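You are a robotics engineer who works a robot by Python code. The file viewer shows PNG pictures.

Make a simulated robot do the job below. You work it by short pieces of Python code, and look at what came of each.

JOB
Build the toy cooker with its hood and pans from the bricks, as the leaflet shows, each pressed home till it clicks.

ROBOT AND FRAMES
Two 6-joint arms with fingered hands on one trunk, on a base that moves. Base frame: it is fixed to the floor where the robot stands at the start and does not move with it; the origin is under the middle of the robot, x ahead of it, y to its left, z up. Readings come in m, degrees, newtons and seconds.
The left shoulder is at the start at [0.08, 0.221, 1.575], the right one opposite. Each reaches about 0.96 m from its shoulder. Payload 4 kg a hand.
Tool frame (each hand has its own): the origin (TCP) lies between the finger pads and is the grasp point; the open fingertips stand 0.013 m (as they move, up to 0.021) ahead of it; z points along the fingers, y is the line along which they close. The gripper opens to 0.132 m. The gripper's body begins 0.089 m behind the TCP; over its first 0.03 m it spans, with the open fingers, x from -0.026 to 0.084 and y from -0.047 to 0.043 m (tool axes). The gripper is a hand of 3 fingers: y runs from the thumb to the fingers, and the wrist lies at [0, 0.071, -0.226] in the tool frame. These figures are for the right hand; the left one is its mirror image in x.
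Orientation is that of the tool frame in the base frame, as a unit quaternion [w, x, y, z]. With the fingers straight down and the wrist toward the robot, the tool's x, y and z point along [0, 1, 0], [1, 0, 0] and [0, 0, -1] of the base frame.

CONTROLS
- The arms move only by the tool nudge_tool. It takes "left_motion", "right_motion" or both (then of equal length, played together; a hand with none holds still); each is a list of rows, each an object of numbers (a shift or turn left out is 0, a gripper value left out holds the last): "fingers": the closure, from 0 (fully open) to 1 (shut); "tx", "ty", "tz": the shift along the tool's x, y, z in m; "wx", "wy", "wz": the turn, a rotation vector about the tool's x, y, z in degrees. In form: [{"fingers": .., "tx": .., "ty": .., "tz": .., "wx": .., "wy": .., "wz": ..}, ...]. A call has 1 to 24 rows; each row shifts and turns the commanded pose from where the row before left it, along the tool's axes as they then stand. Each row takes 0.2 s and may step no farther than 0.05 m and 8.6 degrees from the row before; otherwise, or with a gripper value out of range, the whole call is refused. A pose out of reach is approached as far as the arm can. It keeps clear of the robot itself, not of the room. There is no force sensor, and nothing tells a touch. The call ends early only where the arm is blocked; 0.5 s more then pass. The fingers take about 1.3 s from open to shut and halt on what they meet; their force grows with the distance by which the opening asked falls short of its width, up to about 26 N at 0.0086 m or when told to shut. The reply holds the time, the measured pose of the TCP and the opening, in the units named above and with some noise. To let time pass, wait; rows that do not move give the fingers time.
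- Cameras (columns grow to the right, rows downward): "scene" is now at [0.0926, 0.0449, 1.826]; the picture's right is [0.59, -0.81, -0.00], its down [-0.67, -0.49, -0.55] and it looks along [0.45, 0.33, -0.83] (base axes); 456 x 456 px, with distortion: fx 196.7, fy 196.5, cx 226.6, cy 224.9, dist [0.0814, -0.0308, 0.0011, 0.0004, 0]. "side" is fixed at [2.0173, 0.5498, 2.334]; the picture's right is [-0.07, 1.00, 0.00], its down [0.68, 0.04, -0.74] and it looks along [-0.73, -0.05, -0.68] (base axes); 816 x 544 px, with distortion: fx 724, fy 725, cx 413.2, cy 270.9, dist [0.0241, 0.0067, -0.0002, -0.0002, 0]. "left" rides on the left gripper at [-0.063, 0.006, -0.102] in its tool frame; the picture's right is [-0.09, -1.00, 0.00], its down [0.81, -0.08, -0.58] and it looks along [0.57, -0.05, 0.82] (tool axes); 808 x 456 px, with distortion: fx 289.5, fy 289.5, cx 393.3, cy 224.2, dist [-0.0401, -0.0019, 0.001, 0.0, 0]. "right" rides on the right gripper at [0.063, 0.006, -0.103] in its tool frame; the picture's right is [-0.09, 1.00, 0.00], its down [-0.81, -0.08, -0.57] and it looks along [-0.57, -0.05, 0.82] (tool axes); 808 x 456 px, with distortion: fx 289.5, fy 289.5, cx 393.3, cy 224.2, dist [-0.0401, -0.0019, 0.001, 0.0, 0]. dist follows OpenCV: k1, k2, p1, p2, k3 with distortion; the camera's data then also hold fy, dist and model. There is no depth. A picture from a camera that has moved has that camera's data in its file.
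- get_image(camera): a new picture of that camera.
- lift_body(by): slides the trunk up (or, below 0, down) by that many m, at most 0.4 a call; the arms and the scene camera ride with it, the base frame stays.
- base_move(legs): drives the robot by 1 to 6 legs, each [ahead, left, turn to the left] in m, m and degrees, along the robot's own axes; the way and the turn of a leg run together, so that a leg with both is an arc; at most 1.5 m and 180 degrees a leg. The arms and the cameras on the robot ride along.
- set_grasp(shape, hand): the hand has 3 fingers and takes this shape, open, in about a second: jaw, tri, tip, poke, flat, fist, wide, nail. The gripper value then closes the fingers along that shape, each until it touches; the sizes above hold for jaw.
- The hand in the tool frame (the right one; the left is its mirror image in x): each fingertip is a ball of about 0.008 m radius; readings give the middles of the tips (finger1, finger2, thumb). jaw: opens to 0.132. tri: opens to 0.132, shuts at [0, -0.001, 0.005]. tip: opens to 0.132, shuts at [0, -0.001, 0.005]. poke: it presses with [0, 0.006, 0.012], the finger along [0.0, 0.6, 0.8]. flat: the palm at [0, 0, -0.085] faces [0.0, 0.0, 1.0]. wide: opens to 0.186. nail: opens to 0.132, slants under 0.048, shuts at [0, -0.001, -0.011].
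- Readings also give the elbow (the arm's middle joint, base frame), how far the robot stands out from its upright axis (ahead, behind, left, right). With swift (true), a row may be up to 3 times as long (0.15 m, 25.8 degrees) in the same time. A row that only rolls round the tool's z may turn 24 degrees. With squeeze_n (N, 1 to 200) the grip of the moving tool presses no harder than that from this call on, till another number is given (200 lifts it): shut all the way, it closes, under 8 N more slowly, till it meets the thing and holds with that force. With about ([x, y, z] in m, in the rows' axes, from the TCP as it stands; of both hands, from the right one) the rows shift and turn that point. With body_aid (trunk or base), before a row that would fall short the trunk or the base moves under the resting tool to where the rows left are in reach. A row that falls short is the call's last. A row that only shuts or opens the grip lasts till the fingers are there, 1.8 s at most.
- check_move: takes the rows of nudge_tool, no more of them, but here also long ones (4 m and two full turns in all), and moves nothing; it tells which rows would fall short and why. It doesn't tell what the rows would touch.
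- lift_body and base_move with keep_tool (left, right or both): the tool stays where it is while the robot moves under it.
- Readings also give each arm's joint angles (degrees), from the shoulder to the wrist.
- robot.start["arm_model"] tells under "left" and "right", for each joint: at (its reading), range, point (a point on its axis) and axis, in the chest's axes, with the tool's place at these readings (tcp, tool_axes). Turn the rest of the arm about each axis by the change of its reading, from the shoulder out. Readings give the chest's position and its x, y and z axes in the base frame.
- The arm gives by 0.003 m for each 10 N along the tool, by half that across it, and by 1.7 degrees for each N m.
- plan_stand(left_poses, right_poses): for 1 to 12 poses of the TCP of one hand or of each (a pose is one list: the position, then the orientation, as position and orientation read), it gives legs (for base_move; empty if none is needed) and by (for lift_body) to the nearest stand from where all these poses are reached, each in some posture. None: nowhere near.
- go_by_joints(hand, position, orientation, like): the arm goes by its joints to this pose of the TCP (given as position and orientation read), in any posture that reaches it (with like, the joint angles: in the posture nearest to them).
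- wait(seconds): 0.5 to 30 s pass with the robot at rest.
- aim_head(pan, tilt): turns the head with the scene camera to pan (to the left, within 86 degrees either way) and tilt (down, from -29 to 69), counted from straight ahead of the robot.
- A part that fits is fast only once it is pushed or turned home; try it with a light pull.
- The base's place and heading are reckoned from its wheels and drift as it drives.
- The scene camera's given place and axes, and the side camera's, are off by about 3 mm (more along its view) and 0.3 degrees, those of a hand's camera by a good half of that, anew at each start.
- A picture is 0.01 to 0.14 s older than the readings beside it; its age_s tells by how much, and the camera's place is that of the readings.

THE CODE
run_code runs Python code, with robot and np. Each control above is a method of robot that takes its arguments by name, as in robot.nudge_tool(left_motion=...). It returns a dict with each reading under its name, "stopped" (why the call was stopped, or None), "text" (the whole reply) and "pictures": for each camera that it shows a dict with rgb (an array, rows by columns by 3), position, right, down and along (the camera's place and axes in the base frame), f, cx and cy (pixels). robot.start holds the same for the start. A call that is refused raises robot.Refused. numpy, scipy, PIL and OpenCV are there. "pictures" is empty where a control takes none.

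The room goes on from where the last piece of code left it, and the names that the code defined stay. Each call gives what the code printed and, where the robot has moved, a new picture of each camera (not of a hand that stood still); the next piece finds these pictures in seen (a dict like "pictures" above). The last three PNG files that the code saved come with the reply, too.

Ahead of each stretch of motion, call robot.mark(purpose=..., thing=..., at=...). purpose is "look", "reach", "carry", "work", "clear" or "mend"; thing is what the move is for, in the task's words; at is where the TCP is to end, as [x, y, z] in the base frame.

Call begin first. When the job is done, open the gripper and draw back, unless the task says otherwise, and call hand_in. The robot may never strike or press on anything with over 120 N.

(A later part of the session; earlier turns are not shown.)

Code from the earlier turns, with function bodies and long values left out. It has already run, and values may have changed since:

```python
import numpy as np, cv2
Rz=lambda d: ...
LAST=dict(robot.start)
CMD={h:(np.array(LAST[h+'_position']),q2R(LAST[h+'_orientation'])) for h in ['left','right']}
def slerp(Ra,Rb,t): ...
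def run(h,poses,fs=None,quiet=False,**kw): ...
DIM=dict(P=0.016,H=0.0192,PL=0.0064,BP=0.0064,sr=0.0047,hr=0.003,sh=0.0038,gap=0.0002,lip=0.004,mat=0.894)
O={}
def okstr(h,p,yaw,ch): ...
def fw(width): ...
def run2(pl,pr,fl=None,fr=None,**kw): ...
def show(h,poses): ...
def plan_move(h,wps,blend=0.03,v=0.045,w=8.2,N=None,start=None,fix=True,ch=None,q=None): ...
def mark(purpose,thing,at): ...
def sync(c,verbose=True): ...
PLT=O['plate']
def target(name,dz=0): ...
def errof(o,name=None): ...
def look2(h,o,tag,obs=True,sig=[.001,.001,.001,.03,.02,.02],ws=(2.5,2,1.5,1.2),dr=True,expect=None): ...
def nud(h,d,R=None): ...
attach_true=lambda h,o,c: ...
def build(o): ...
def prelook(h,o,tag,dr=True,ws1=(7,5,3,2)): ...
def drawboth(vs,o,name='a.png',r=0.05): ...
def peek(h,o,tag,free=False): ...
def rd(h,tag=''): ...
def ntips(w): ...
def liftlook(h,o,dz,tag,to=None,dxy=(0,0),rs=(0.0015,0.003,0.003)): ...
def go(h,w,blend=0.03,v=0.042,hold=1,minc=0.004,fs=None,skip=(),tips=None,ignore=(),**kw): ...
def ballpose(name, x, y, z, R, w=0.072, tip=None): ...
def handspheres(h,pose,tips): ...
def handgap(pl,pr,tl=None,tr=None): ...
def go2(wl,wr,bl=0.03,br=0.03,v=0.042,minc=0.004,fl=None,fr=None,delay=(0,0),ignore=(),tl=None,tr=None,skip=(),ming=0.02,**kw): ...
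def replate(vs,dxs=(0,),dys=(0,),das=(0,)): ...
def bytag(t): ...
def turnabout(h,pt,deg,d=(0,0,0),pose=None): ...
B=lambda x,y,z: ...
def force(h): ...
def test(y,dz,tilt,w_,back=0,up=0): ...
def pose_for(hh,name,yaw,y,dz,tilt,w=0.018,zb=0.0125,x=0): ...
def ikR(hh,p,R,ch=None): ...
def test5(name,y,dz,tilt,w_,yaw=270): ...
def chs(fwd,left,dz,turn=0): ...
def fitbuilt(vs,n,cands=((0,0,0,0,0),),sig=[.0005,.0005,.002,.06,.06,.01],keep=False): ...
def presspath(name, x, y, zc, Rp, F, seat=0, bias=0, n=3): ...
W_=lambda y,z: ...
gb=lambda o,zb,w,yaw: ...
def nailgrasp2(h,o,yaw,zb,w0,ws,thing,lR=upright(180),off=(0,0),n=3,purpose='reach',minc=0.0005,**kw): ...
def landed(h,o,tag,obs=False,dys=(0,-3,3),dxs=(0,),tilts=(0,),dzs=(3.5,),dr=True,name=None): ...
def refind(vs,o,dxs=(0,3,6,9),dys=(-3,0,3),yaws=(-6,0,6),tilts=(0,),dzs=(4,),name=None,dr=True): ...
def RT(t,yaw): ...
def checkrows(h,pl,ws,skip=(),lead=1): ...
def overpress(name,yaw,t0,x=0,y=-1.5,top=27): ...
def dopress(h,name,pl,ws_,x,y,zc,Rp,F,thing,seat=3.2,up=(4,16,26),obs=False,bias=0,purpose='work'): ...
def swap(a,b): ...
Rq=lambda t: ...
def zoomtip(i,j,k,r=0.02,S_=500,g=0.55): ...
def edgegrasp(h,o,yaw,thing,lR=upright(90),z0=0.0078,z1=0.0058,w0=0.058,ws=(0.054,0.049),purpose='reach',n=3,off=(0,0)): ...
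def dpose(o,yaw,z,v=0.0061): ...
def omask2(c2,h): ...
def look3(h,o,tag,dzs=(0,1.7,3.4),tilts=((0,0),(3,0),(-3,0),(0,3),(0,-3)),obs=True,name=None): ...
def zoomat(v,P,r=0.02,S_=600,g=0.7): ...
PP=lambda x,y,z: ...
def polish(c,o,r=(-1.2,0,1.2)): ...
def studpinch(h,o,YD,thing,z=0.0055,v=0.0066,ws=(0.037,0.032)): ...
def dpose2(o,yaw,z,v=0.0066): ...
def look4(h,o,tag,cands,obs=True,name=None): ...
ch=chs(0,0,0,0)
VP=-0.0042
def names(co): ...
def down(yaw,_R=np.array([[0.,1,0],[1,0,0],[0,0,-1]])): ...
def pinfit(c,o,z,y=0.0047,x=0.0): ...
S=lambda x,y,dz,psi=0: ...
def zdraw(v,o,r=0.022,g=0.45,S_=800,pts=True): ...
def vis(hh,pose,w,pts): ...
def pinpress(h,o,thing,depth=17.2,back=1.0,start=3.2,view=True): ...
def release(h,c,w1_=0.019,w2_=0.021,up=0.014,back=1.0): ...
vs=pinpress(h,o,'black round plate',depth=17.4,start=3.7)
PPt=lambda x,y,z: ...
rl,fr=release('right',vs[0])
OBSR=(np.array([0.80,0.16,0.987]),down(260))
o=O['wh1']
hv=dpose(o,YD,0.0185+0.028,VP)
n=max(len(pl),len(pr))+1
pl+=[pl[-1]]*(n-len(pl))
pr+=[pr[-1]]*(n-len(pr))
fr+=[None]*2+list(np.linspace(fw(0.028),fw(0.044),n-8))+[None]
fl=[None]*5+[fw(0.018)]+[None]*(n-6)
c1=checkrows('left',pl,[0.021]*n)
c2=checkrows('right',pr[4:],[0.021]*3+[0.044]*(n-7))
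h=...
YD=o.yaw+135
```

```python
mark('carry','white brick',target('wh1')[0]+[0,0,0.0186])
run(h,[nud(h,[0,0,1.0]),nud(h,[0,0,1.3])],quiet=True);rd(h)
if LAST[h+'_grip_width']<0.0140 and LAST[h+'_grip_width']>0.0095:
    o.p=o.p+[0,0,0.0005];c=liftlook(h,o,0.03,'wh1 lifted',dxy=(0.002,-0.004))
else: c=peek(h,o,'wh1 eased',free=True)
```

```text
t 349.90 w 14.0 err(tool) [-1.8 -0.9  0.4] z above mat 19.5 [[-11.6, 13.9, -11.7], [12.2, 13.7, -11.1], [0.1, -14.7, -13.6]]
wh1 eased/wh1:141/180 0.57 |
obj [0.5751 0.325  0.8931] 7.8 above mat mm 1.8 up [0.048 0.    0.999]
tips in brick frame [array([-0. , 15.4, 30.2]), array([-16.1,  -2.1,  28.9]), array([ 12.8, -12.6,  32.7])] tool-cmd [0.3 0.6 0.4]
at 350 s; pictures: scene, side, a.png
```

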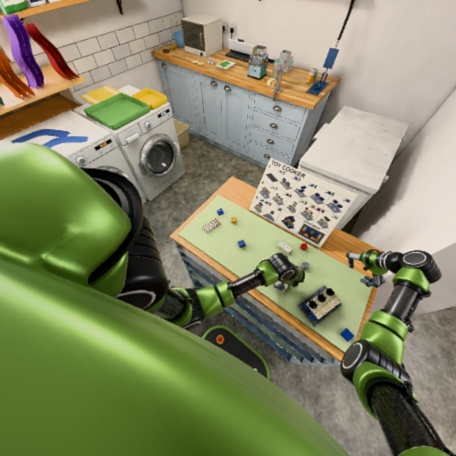

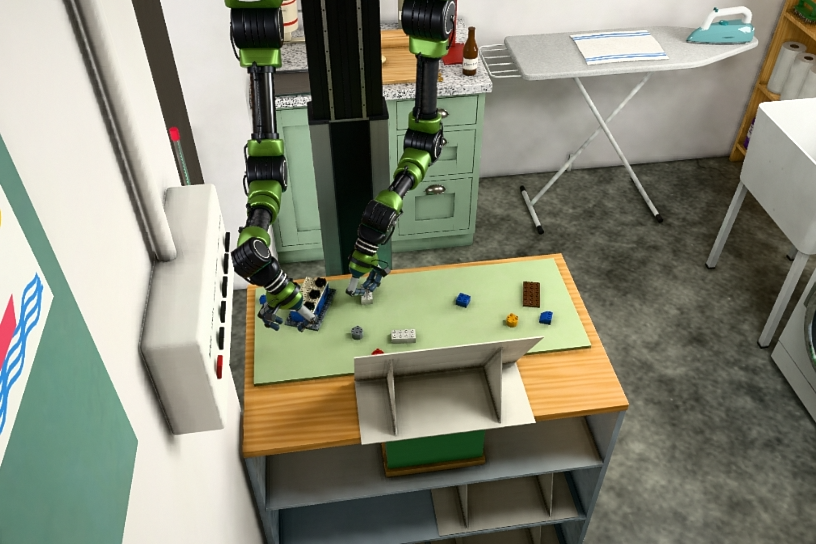

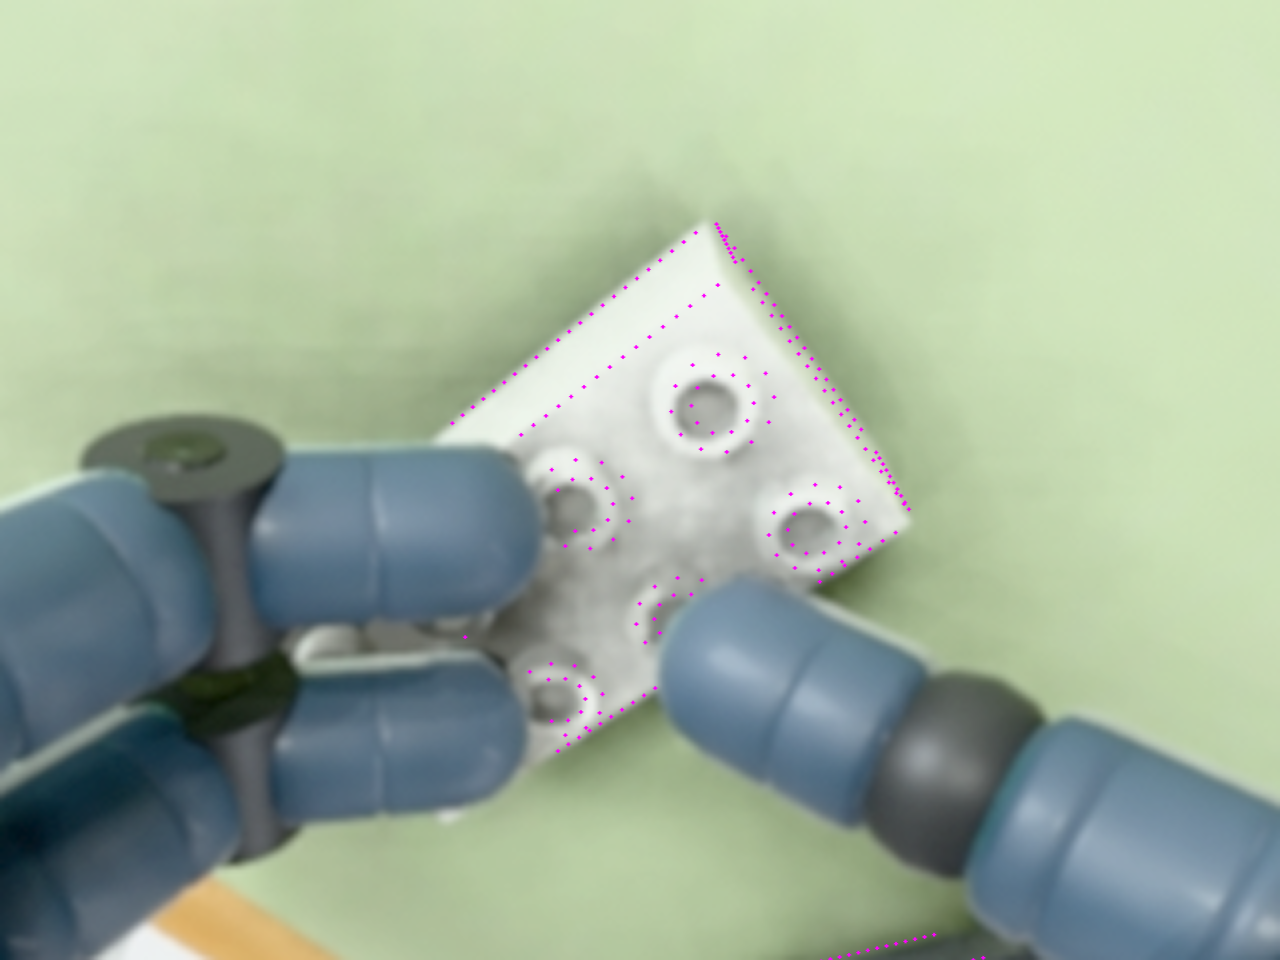

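```python
o.p=np.array([0.5759,0.3248,DIM['mat']+0.0015]);o.R=Rz(9.4)
c=liftlook(h,o,0.03,'wh1 lifted',dxy=(0.002,-0.004))
```

```text
lifted t 350.90 w 14.0 err(tool) [-1.4  0.1  0.3] z above mat 49.6 [[-11.6, 13.9, -11.7], [12.2, 13.7, -11.1], [0.1, -14.7, -13.6]]
wh1 lifted/wh1:160/175 0.19 |
wh1 in tool mm [ 0.72  4.31 18.63] z-axis tilt [-0.39  0.34] yaw -134.61
score 0.44 above mat 31.1
tips in brick frame [array([ 1.8, 15.2, 30.5]), array([-14.8,  -1.8,  29.7]), array([ 13.9, -13.2,  32.1])] tool-cmd [0. 0. 0.]
at 351 s; pictures: scene, left, side, a.png
```

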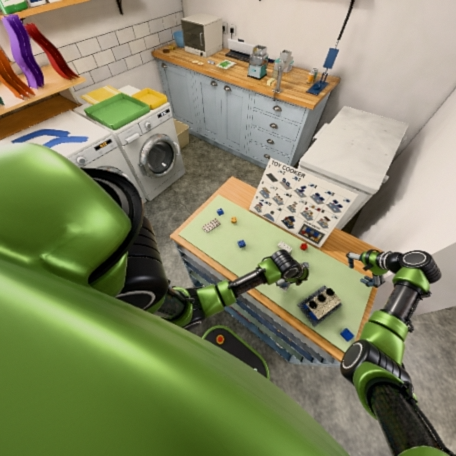

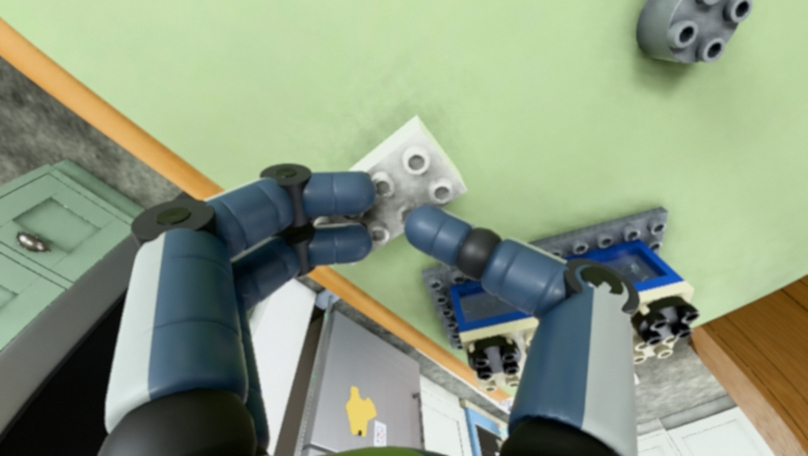

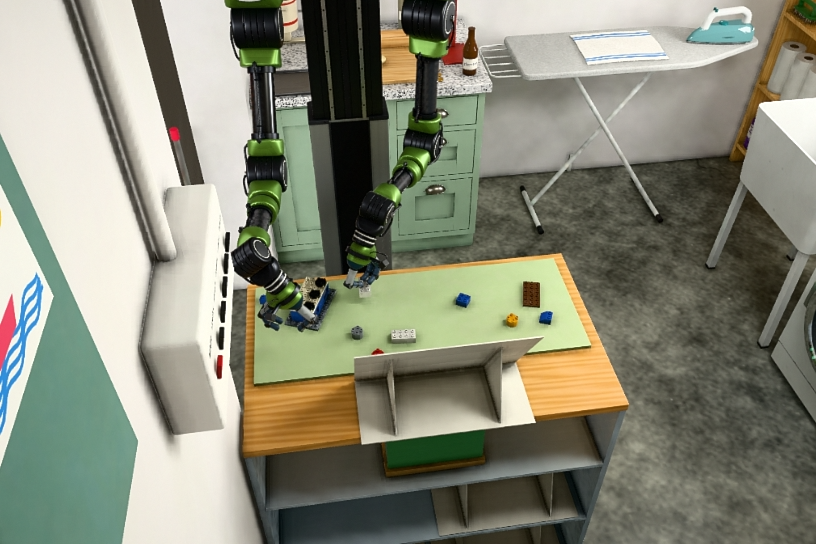

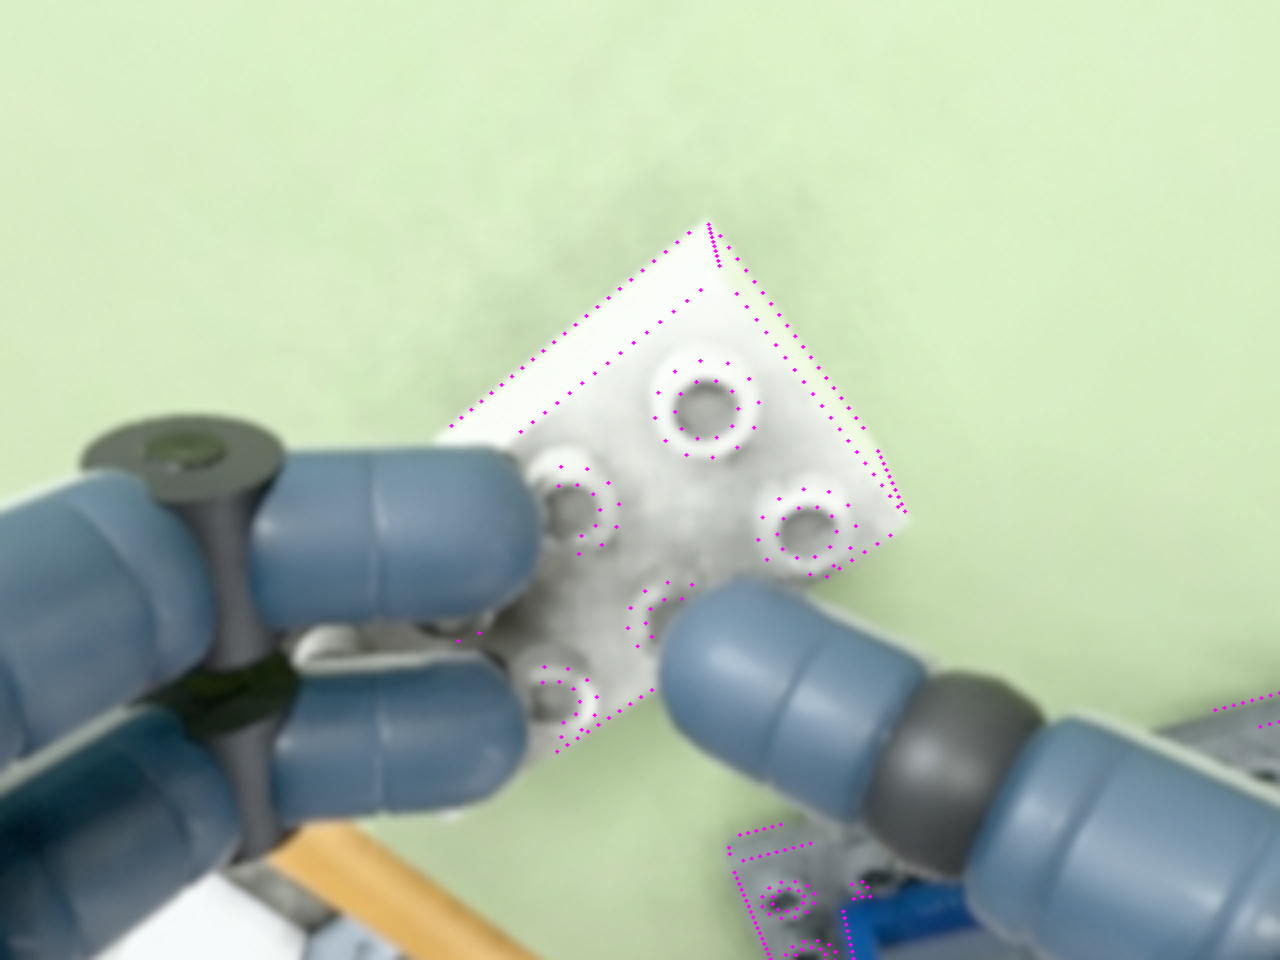

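```python
YL=PLT.yaw+135
hv=S(0,-2.0,10);pa,Ra=CMD[h]
w=[(pa+[0.012,-0.035,0.055],slerp(Ra,hv[1],0.4)),(hv[0]+[-0.002,0.002,0.022],hv[1]),hv]
pl=plan_move(h,w,blend=0.018,v=0.034);print(handgap(pl,[CMD['right']]*len(pl)))
ok=go(h,w,minc=0.0015,v=0.034,blend=0.018)
if ok: vs=look2(h,o,'wh1 hover slot',sig=[.001,.001,.001,.015,.015,.02])
```

```text
(np.float64(0.05562374798017543), 7)
left 9 rows; max err 0.0000 q4 min 79 q6 min -68.9 q7 [158. 153.] bad rows [] z min 0.956
clear mm: pan2 2.1 held@7.0 | pan1 2.1 held@7.0 | pan3 2.1 held@7.0 | cream1 5.8 held@7.0
left t=353.0 pos [0.6307 0.1542 0.9717] err mm [ 2.6 -0.8  0.6] rot err [-0.22 -0.03 -0.05] grip 0.014 q [-43.4, 18.1, 0.0, 79.6, 16.5, -61.1, 153.5] chest z 1.5346 stopped None
wh1 hover slot/wh1:158/172 0.24 | wh1 hover slot/plate:321/327 0.33 | wh1 hover slot obs/wh1:185/187 0.31 | wh1 hover slot obs/plate:493/512 0.22 |
ERR (array([ 2.53, -2.15, 10.39]), array([-0.  ,  0.04, -0.03])) sd [0.33 0.37 0.25] | plate [0.6277 0.1755 0.8913] -10.07 | tool-cmd (plate axes) [ 2.08 -0.72  0.42] in tool [ 0.65  4.37 18.64]
at 353 s; pictures: scene, left, side, a.png
```

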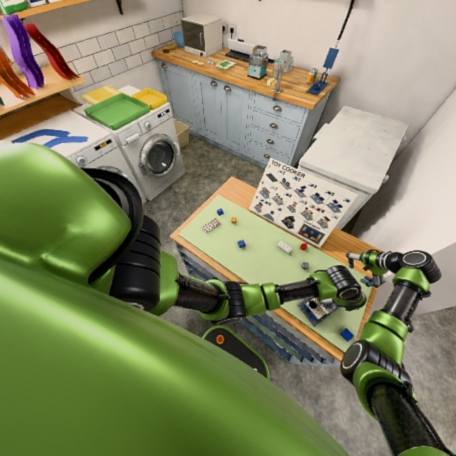

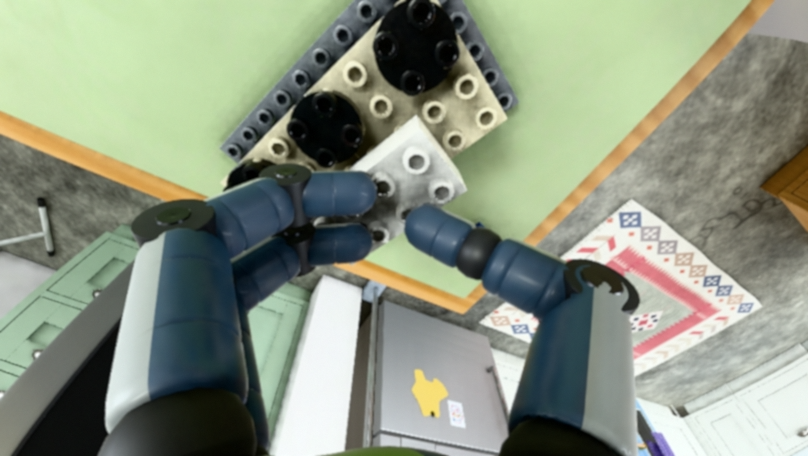

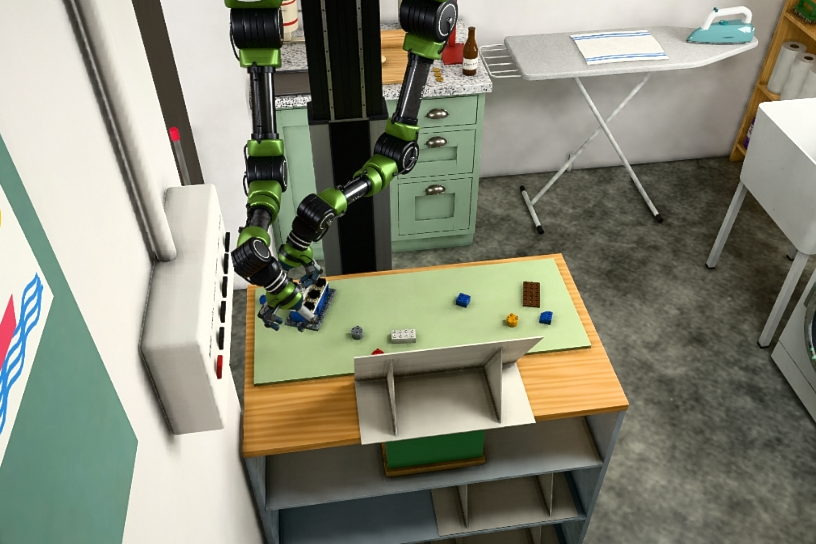

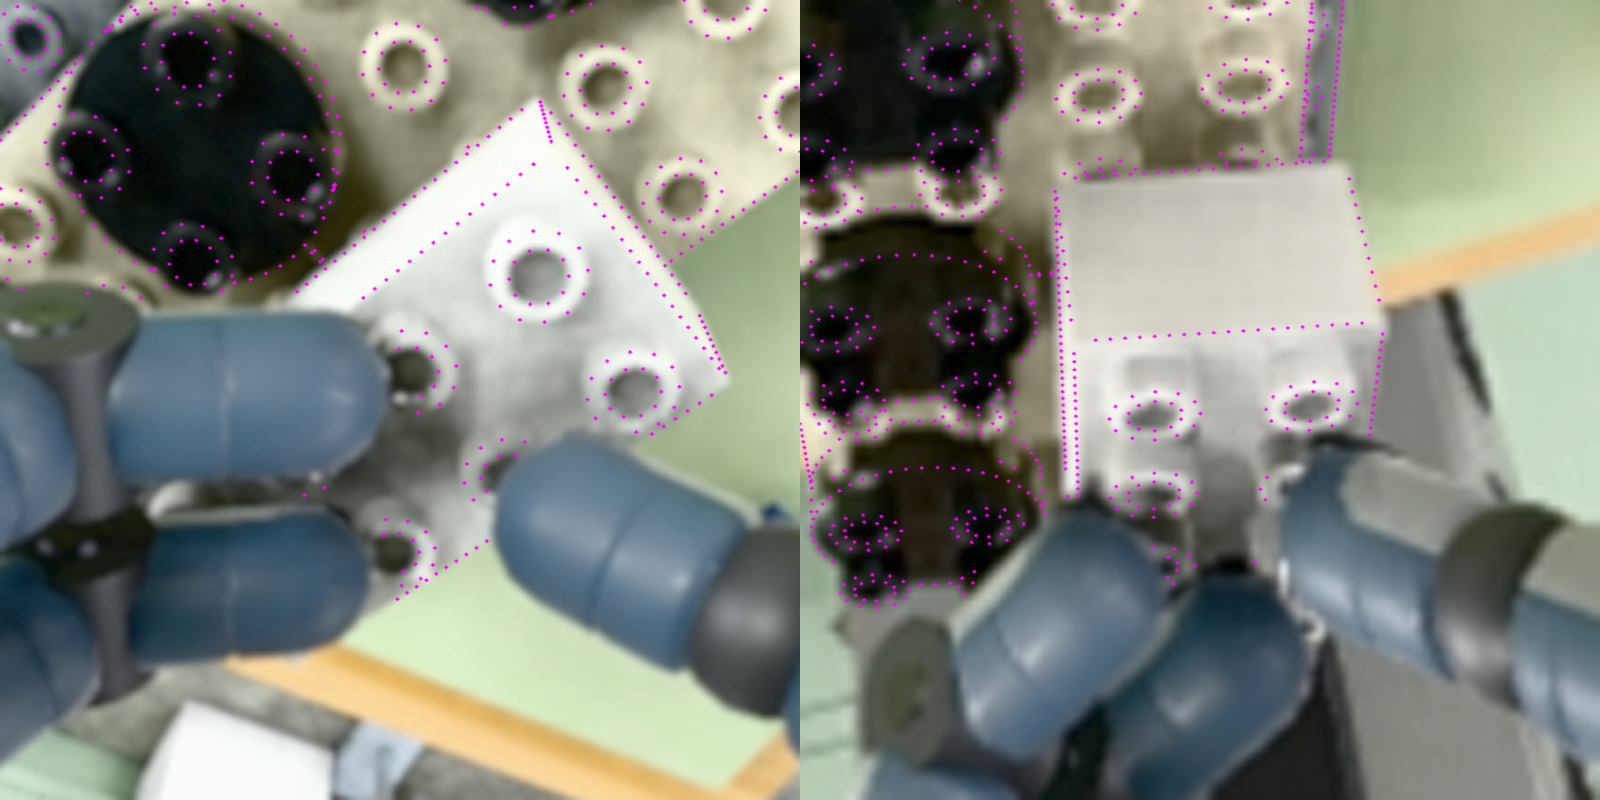

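```python
attach_true(h,o,vs[0]);sync(vs[0])
pl=[S(0.5,-1.6,8),S(0.3,-1.1,5.8),S(0.3,-0.7,5.4)];run(h,pl,quiet=True);rd(h)
vs=look2(h,o,'wh1 low',sig=[.001,.001,.001,.015,.015,.02])
```

```text
true-cmd mm [ 1.92 -1.08  0.42] deg [-0.25  0.02  0.03] | true-meas [-0.69 -0.32 -0.21]
 t 353.80 w 14.0 err(tool) [ 1.   1.4 -0.6] z above mat 75.8 [[-11.6, 13.9, -11.7], [12.2, 13.7, -11.1], [0.1, -14.7, -13.6]]
wh1 low/wh1:156/172 0.27 | wh1 low/plate:301/309 0.39 | wh1 low obs/wh1:169/173 0.31 | wh1 low obs/plate:501/512 0.21 |
ERR (array([-1.06, -1.58,  5.58]), array([-0.23,  0.05, -0.11])) sd [0.33 0.37 0.26] | plate [0.6275 0.1757 0.8913] -10.16 | tool-cmd (plate axes) [-1.62 -0.73  0.04] in tool [ 0.61  4.38 18.51]
at 354 s; pictures: scene, left, side, a.png
```

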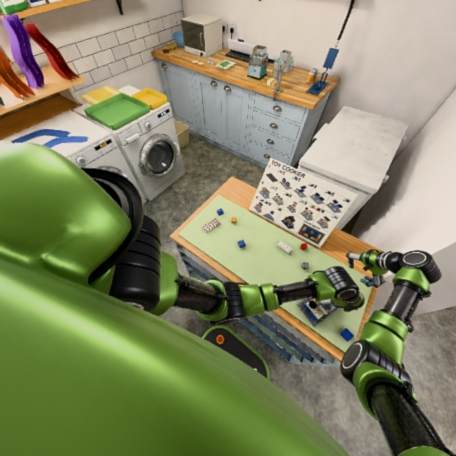

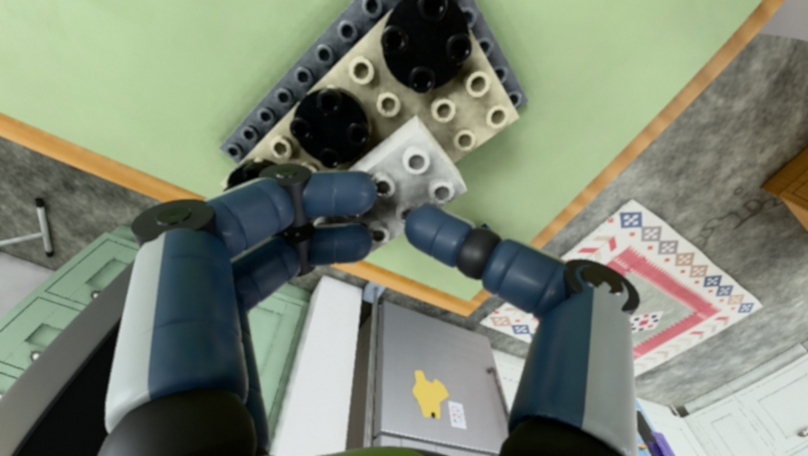

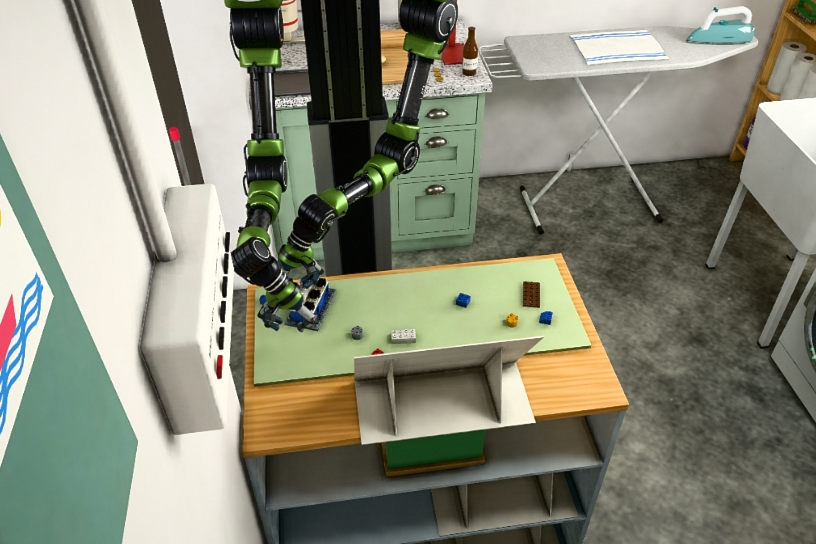

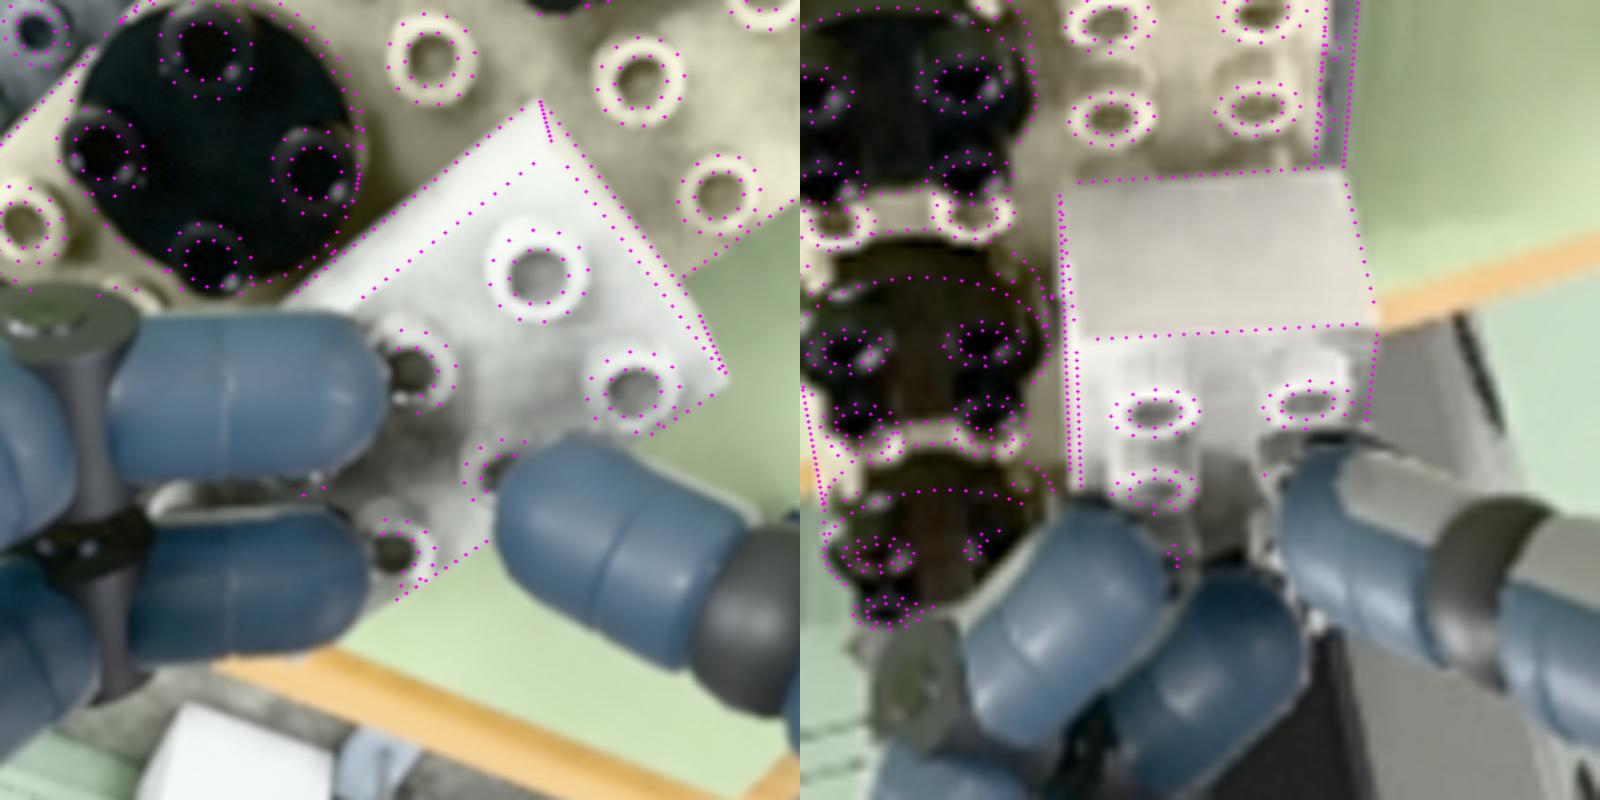

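```python
attach_true(h,o,vs[0]);sync(vs[0])
pl=[S(-0.1,-0.2,5.2),S(-0.1,-0.1,4.6),S(-0.1,-0.1,3.3)];run(h,pl,quiet=True);rd(h)
vs=look2(h,o,'wh1 set',sig=[.001,.001,.001,.015,.015,.02])
```

```text
true-cmd mm [-1.72 -0.43  0.04] deg [-0.07  0.02 -0.14] | true-meas [-0.06 -1.03 -0.55]
 t 355.10 w 14.0 err(tool) [-1.8 -1.3 -0.7] z above mat 73.7 [[-11.6, 13.9, -11.7], [12.2, 13.7, -11.1], [0.1, -14.7, -13.6]]
wh1 set/wh1:158/172 0.24 | wh1 set/plate:319/323 0.34 | wh1 set obs/wh1:171/176 0.32 | wh1 set obs/plate:504/514 0.22 |
ERR (array([ 0.64, -0.69,  4.11]), array([-0.23,  0.09,  0.03])) sd [0.33 0.38 0.25] | plate [0.6277 0.1756 0.8913] -10.16 | tool-cmd (plate axes) [ 0.96 -0.53  0.94] in tool [ 0.68  4.37 18.63]
at 355 s; pictures: scene, side, a.png
```

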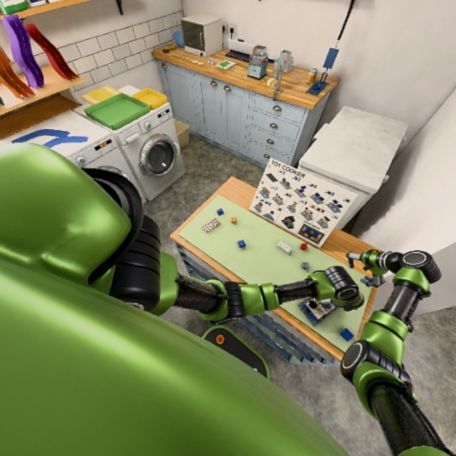

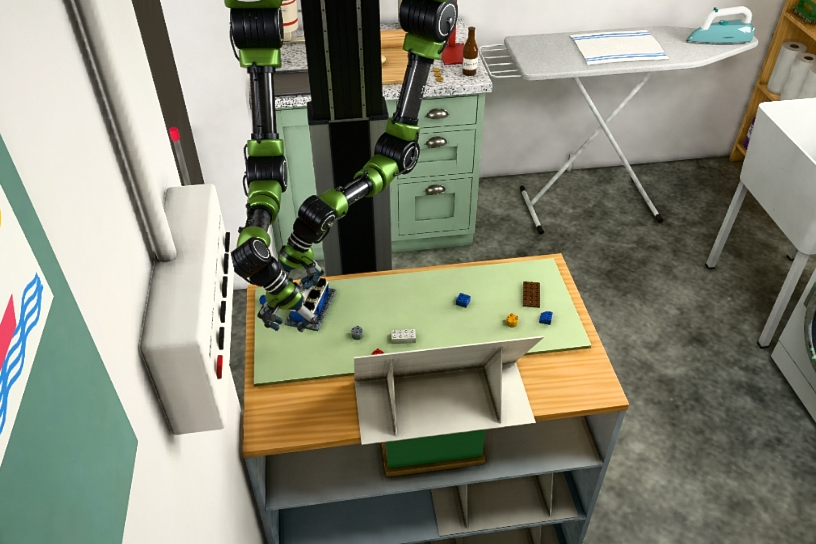

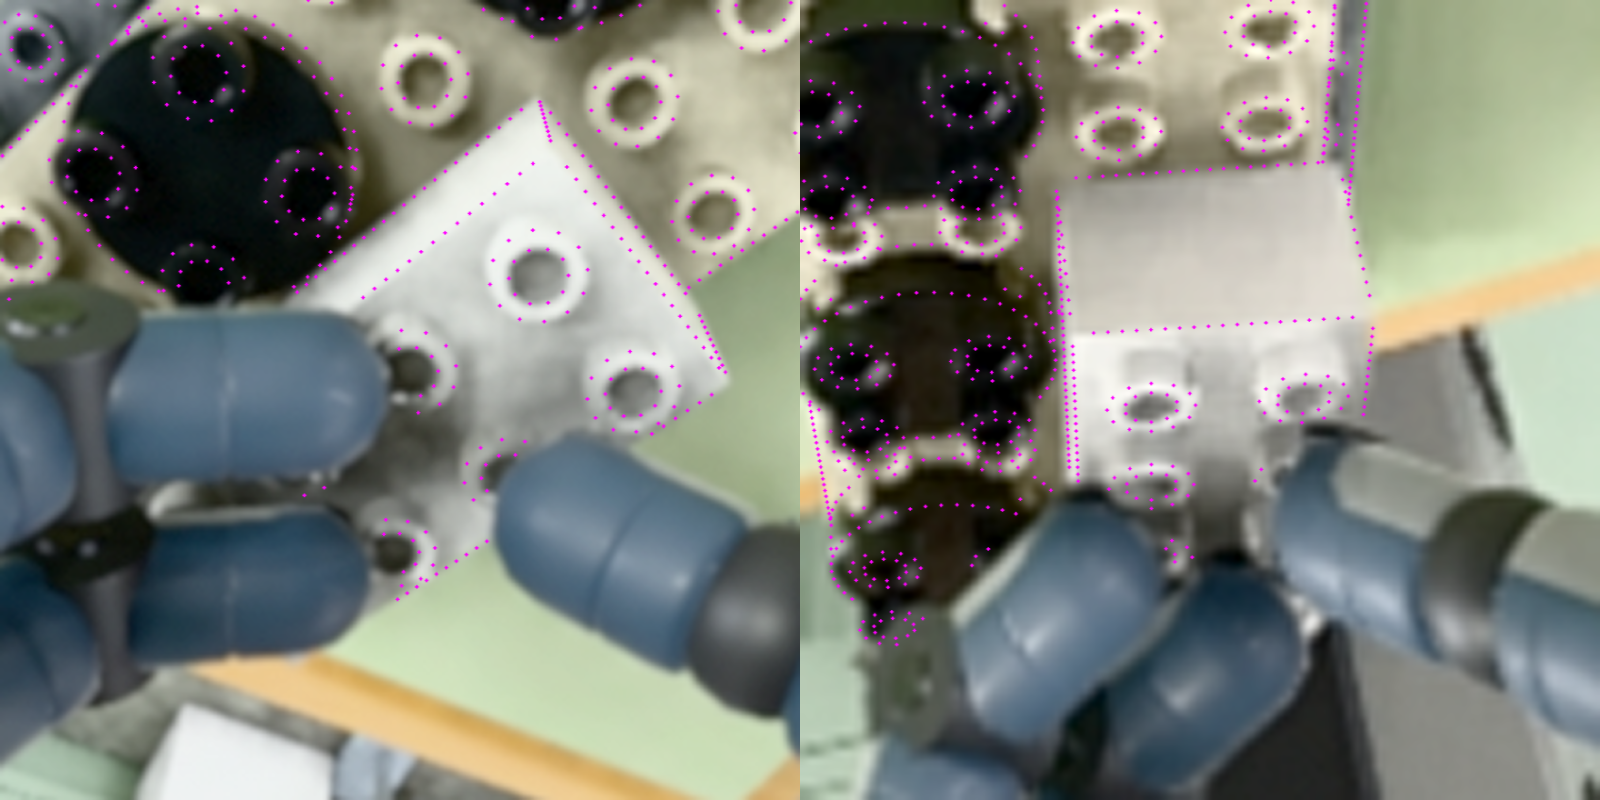

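```python
def slidein(h,o,tag,gain=1.0,lift=0.8,dn=-1.8):
    e=errof(o)[0];pl=[nud(h,[-e[0]*0.7*gain,-e[1]*0.7*gain,lift]),nud(h,[-e[0]*gain,-e[1]*gain,lift*0.7]),nud(h,[-e[0]*gain,-e[1]*gain,dn])];run(h,pl,quiet=True);rd(h)
    return look2(h,o,tag,sig=[.001,.001,.001,.015,.015,.02])
vs=slidein(h,o,'wh1 set2')
```

```text
t 356.00 w 14.0 err(tool) [-0.5 -0.1 -2.5] z above mat 73.7 [[-11.6, 13.9, -11.7], [11.8, 14.3, -11.8], [0.1, -14.7, -13.6]]
wh1 set2/wh1:157/172 0.28 | wh1 set2/plate:312/316 0.37 | wh1 set2 obs/wh1:151/154 0.31 | wh1 set2 obs/plate:501/515 0.21 |
ERR (array([ 0.03, -0.  ,  3.58]), array([-0.32,  0.1 , -0.14])) sd [0.33 0.38 0.26] | plate [0.6278 0.1756 0.8913] -10.07 | tool-cmd (plate axes) [ 1.15 -0.53  1.98] in tool [ 0.6   4.45 18.39]
at 356 s; pictures: scene, side, a.png
```

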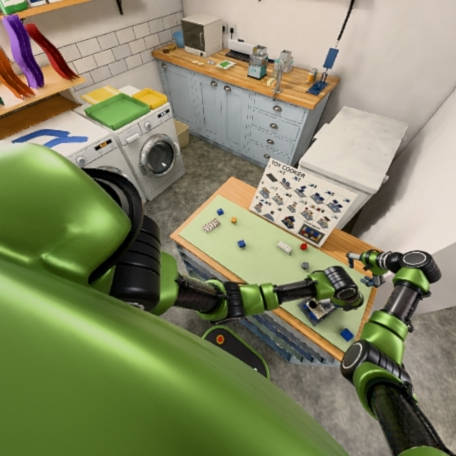

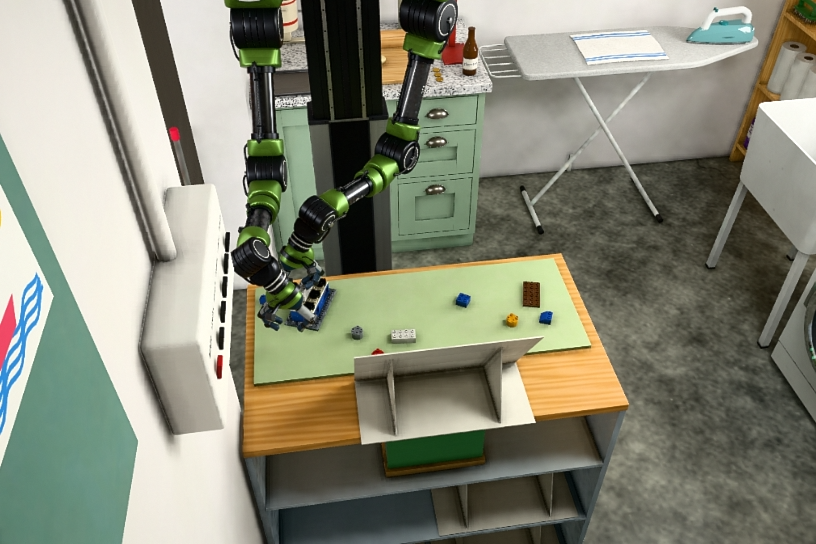

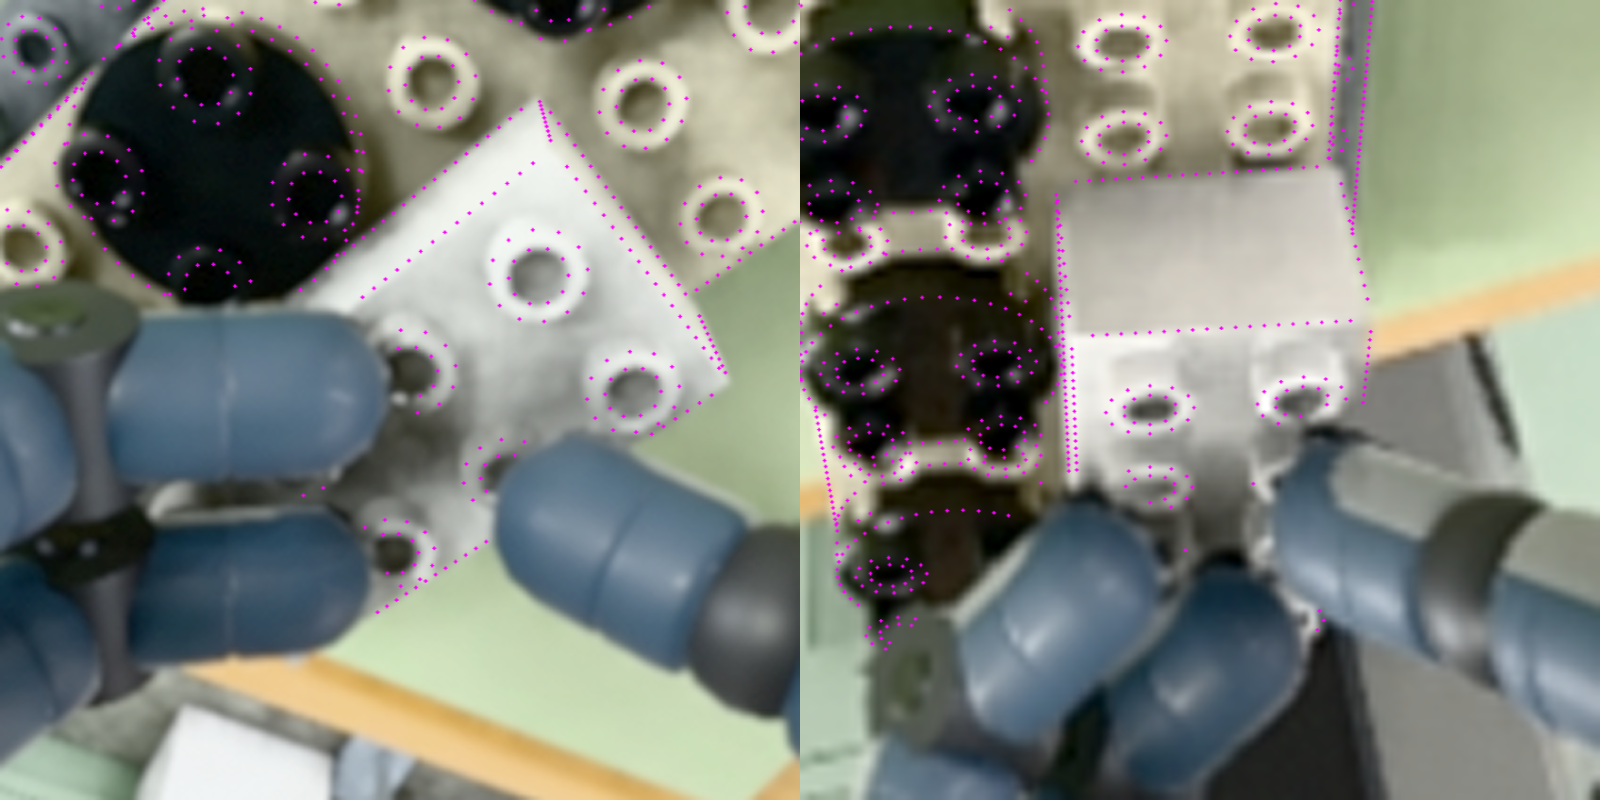

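```python
vs=pinpress(h,o,'white brick',depth=20,start=1.6,view=False);drawboth(vs,o)
```

```text
t 357.30 w 17.8 err(tool) [ -0.7  -2.5 -17.5] z above mat 67.1 [[-12.3, 16.9, -11.8], [12.0, 16.1, -12.8], [0.6, -13.2, -14.9]]
F 58
search plate 0.81 [0.6275 0.1753 0.8913] -9.9
plate [0.6282 0.1754 0.8913] -10.03 score 0.78
tips rel slot [array([ 1.2, 16.7, 28.1]), array([-15.3,  -1.1,  29. ]), array([ 13.6, -13.6,  31.3])]
true-cmd [ 2.  -1.2 18. ]
  cand (0, 0, 0, 0, 0) (array([0.  , 0.  , 0.15]), array([-0.12,  0.19, -0.01])) score 0.56
  cand (0, 1.6, 0, 0, 0) (array([ 0.01, -0.  ,  0.15]), array([-0.15,  0.19, -0.02])) score 0.56
  cand (0, 3.2, 0, 0, 0) (array([0.02, 0.03, 2.62]), array([-0.63,  0.36, -0.  ])) score 0.36
best wh1 (array([0.  , 0.  , 0.15]), array([-0.12,  0.19, -0.01]))
at 357 s; pictures: scene, left, side, a.png
```

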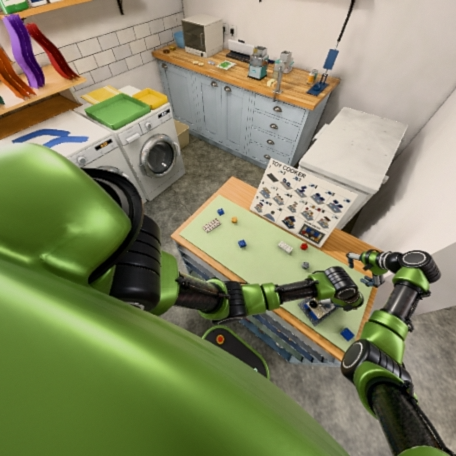

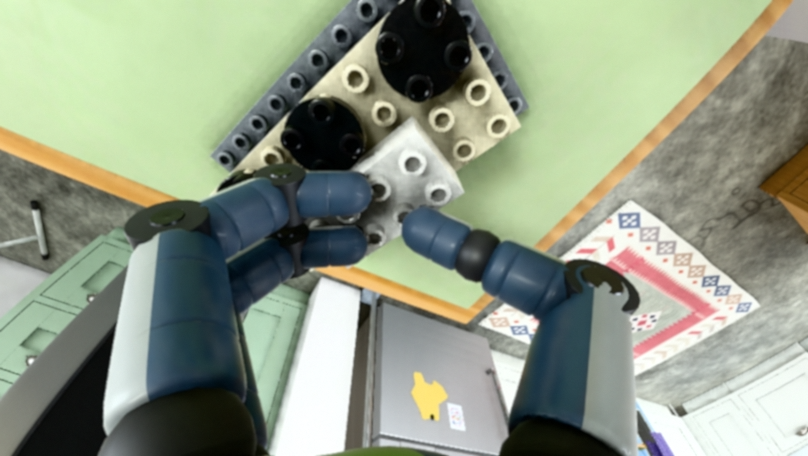

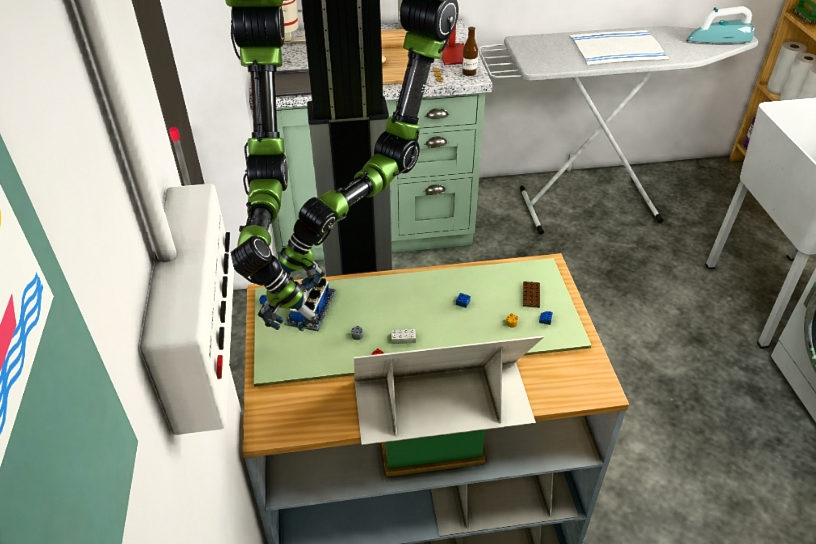

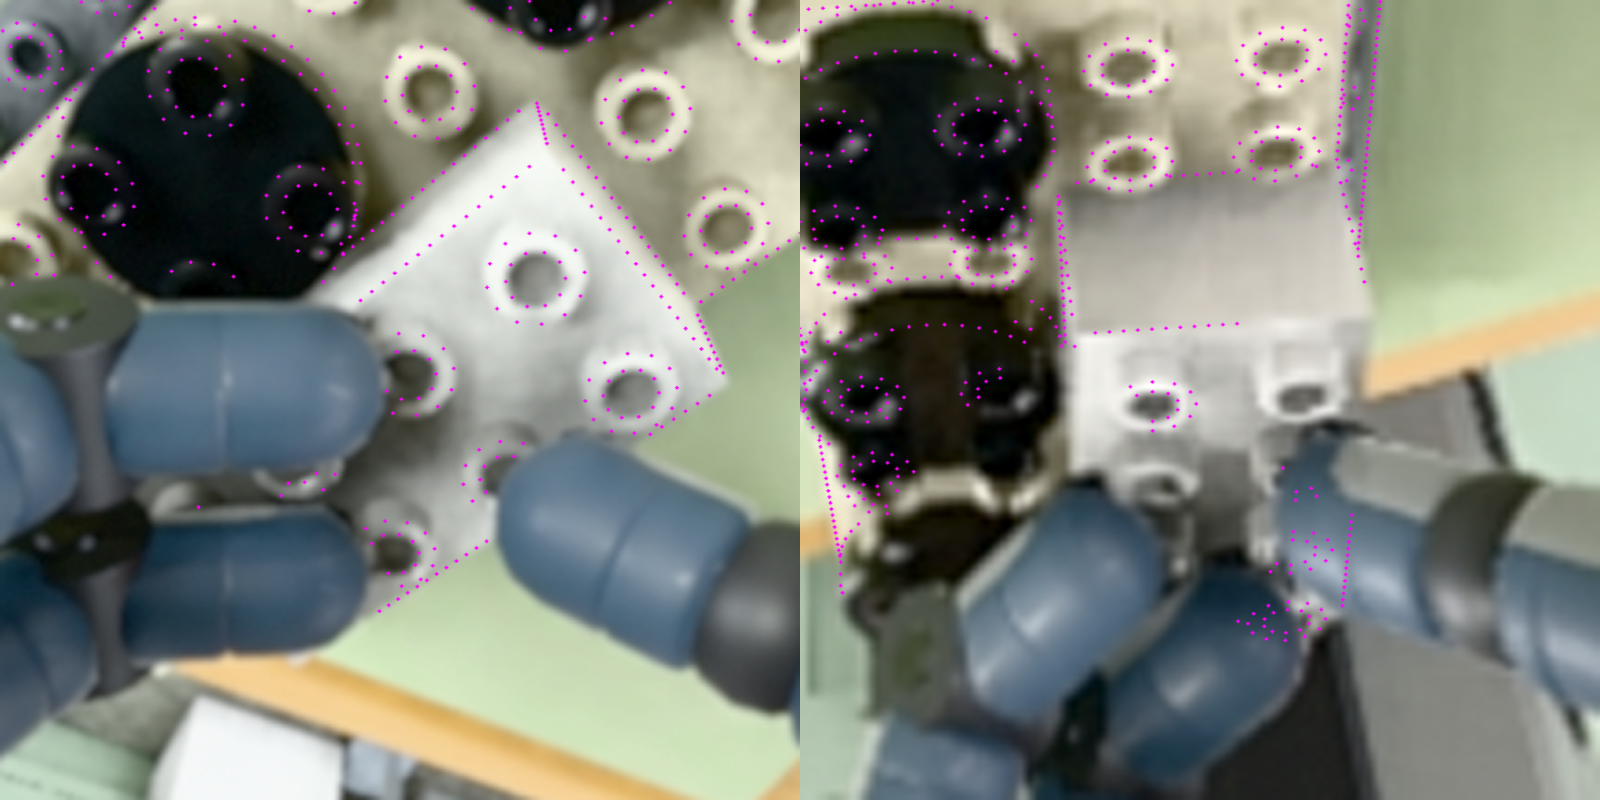

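```python
build(O['wh1'])
for z in(0.0,0.0186,0.03,0.05): print(z,[okstr('left',target('wh2')[0]+[0,0,z],y,ch) for y in(35,45,80,125)])
ps=(target('wh2')[0]+[0,0,0.025],down(35));print(handgap([ps],[CMD['right']],ntips(0.014),None))
for n in('yel','brown','b22','slopeL','grey','slopeR'):
    x=O[n];print(n,round(x.yaw,1),[okstr('left',x.p+[0,0,0.01],x.yaw+k*45,ch) for k in range(8)])
```

```text
0.0 ['  35[ 50,-103,  65] ', '  45[ 55, -99,  74] ', '  80[ 68, -81, 104] ', ' 125[ 79, -59, 151] ']
0.0186 ['  35[ 55,-106,  67] ', '  45[ 59,-102,  76] ', '  80[ 72, -83, 106] ', ' 125[ 82, -62, 152] ']
0.03 ['  35[ 57,-108,  68] ', '  45[ 61,-103,  77] ', '  80[ 73, -85, 107] ', ' 125[ 83, -64, 153] ']
0.05 ['  35[ 61,-111,  71] ', '  45[ 64,-106,  80] ', '  80[ 76, -87, 109] ', ' 125[ 86, -67, 154] ']
(np.float64(0.03169279880431261), 0)
yel 52.8 ['  52[  2, -94,  18]X', '  97[ 29, -91,  57] ', ' 142[ 55, -72,  98] ', ' 187[ 67, -49, 148] ', ' 232[ 67, -51,-143] ', ' 277[ 54, -74, -94] ', ' 322[ 25, -91, -53] ', '   7[  2, -95, -15]X']
brown -3.6 [' 356[ 48,-110, -41] ', '  41[ 40,-115,   0]X', '  86[ 49,-109,  42] ', ' 131[ 65, -90,  81] ', ' 176[ 77, -64, 121] ', ' 221[ 82, -49,-172]X', ' 266[ 77, -65,-119] ', ' 311[ 64, -91, -79] ']
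b22 -21.3 [' 338[ 66,-115, -38]X', '  23[ 62,-115,   6]X', '  68[ 68,-113,  50] ', ' 113[ 80, -90,  87] ', ' 158[ 89, -63, 127] ', ' 203[ 92, -51,-169] ', ' 248[ 87, -71,-114] ', ' 293[ 76, -98, -76] ']
slopeL -101.6 [' 258[ 52, -55,-120] ', ' 303[ 24, -75, -72] ', ' 348[ 23, -98, -40]X', '  33[ 30,-110,  -3]X', '  78[ 25,-102,  35]X', ' 123[  8, -73,  62]X', ' 168[ 50, -59, 111] ', ' 213[ 59, -42, 172]X']
grey 43.7 ['  43[ 22, -93,  47]X', '  88[ 40, -74,  85] ', ' 133[ 58, -51, 133] ', ' 178[ 61, -45,-157] ', ' 223[ 49, -65,-102] ', ' 268[ 17, -82, -58]X', ' 313[ 29,-106, -27]X', ' 358[ 22,-107,  11]X']
slopeR 175.6 [' 175[ 44, -51,-120] ', ' 220[ 22, -72, -75]X', ' 265[ 22, -97, -42]X', ' 310[ 26,-110,  -5]X', ' 355[ 22,-102,  32]X', '  40[ 22, -80,  66]X', '  85[ 38, -56, 106] ', ' 130[ 51, -40, 169] ']
at 357 s; pictures: none, as the robot has not moved
```

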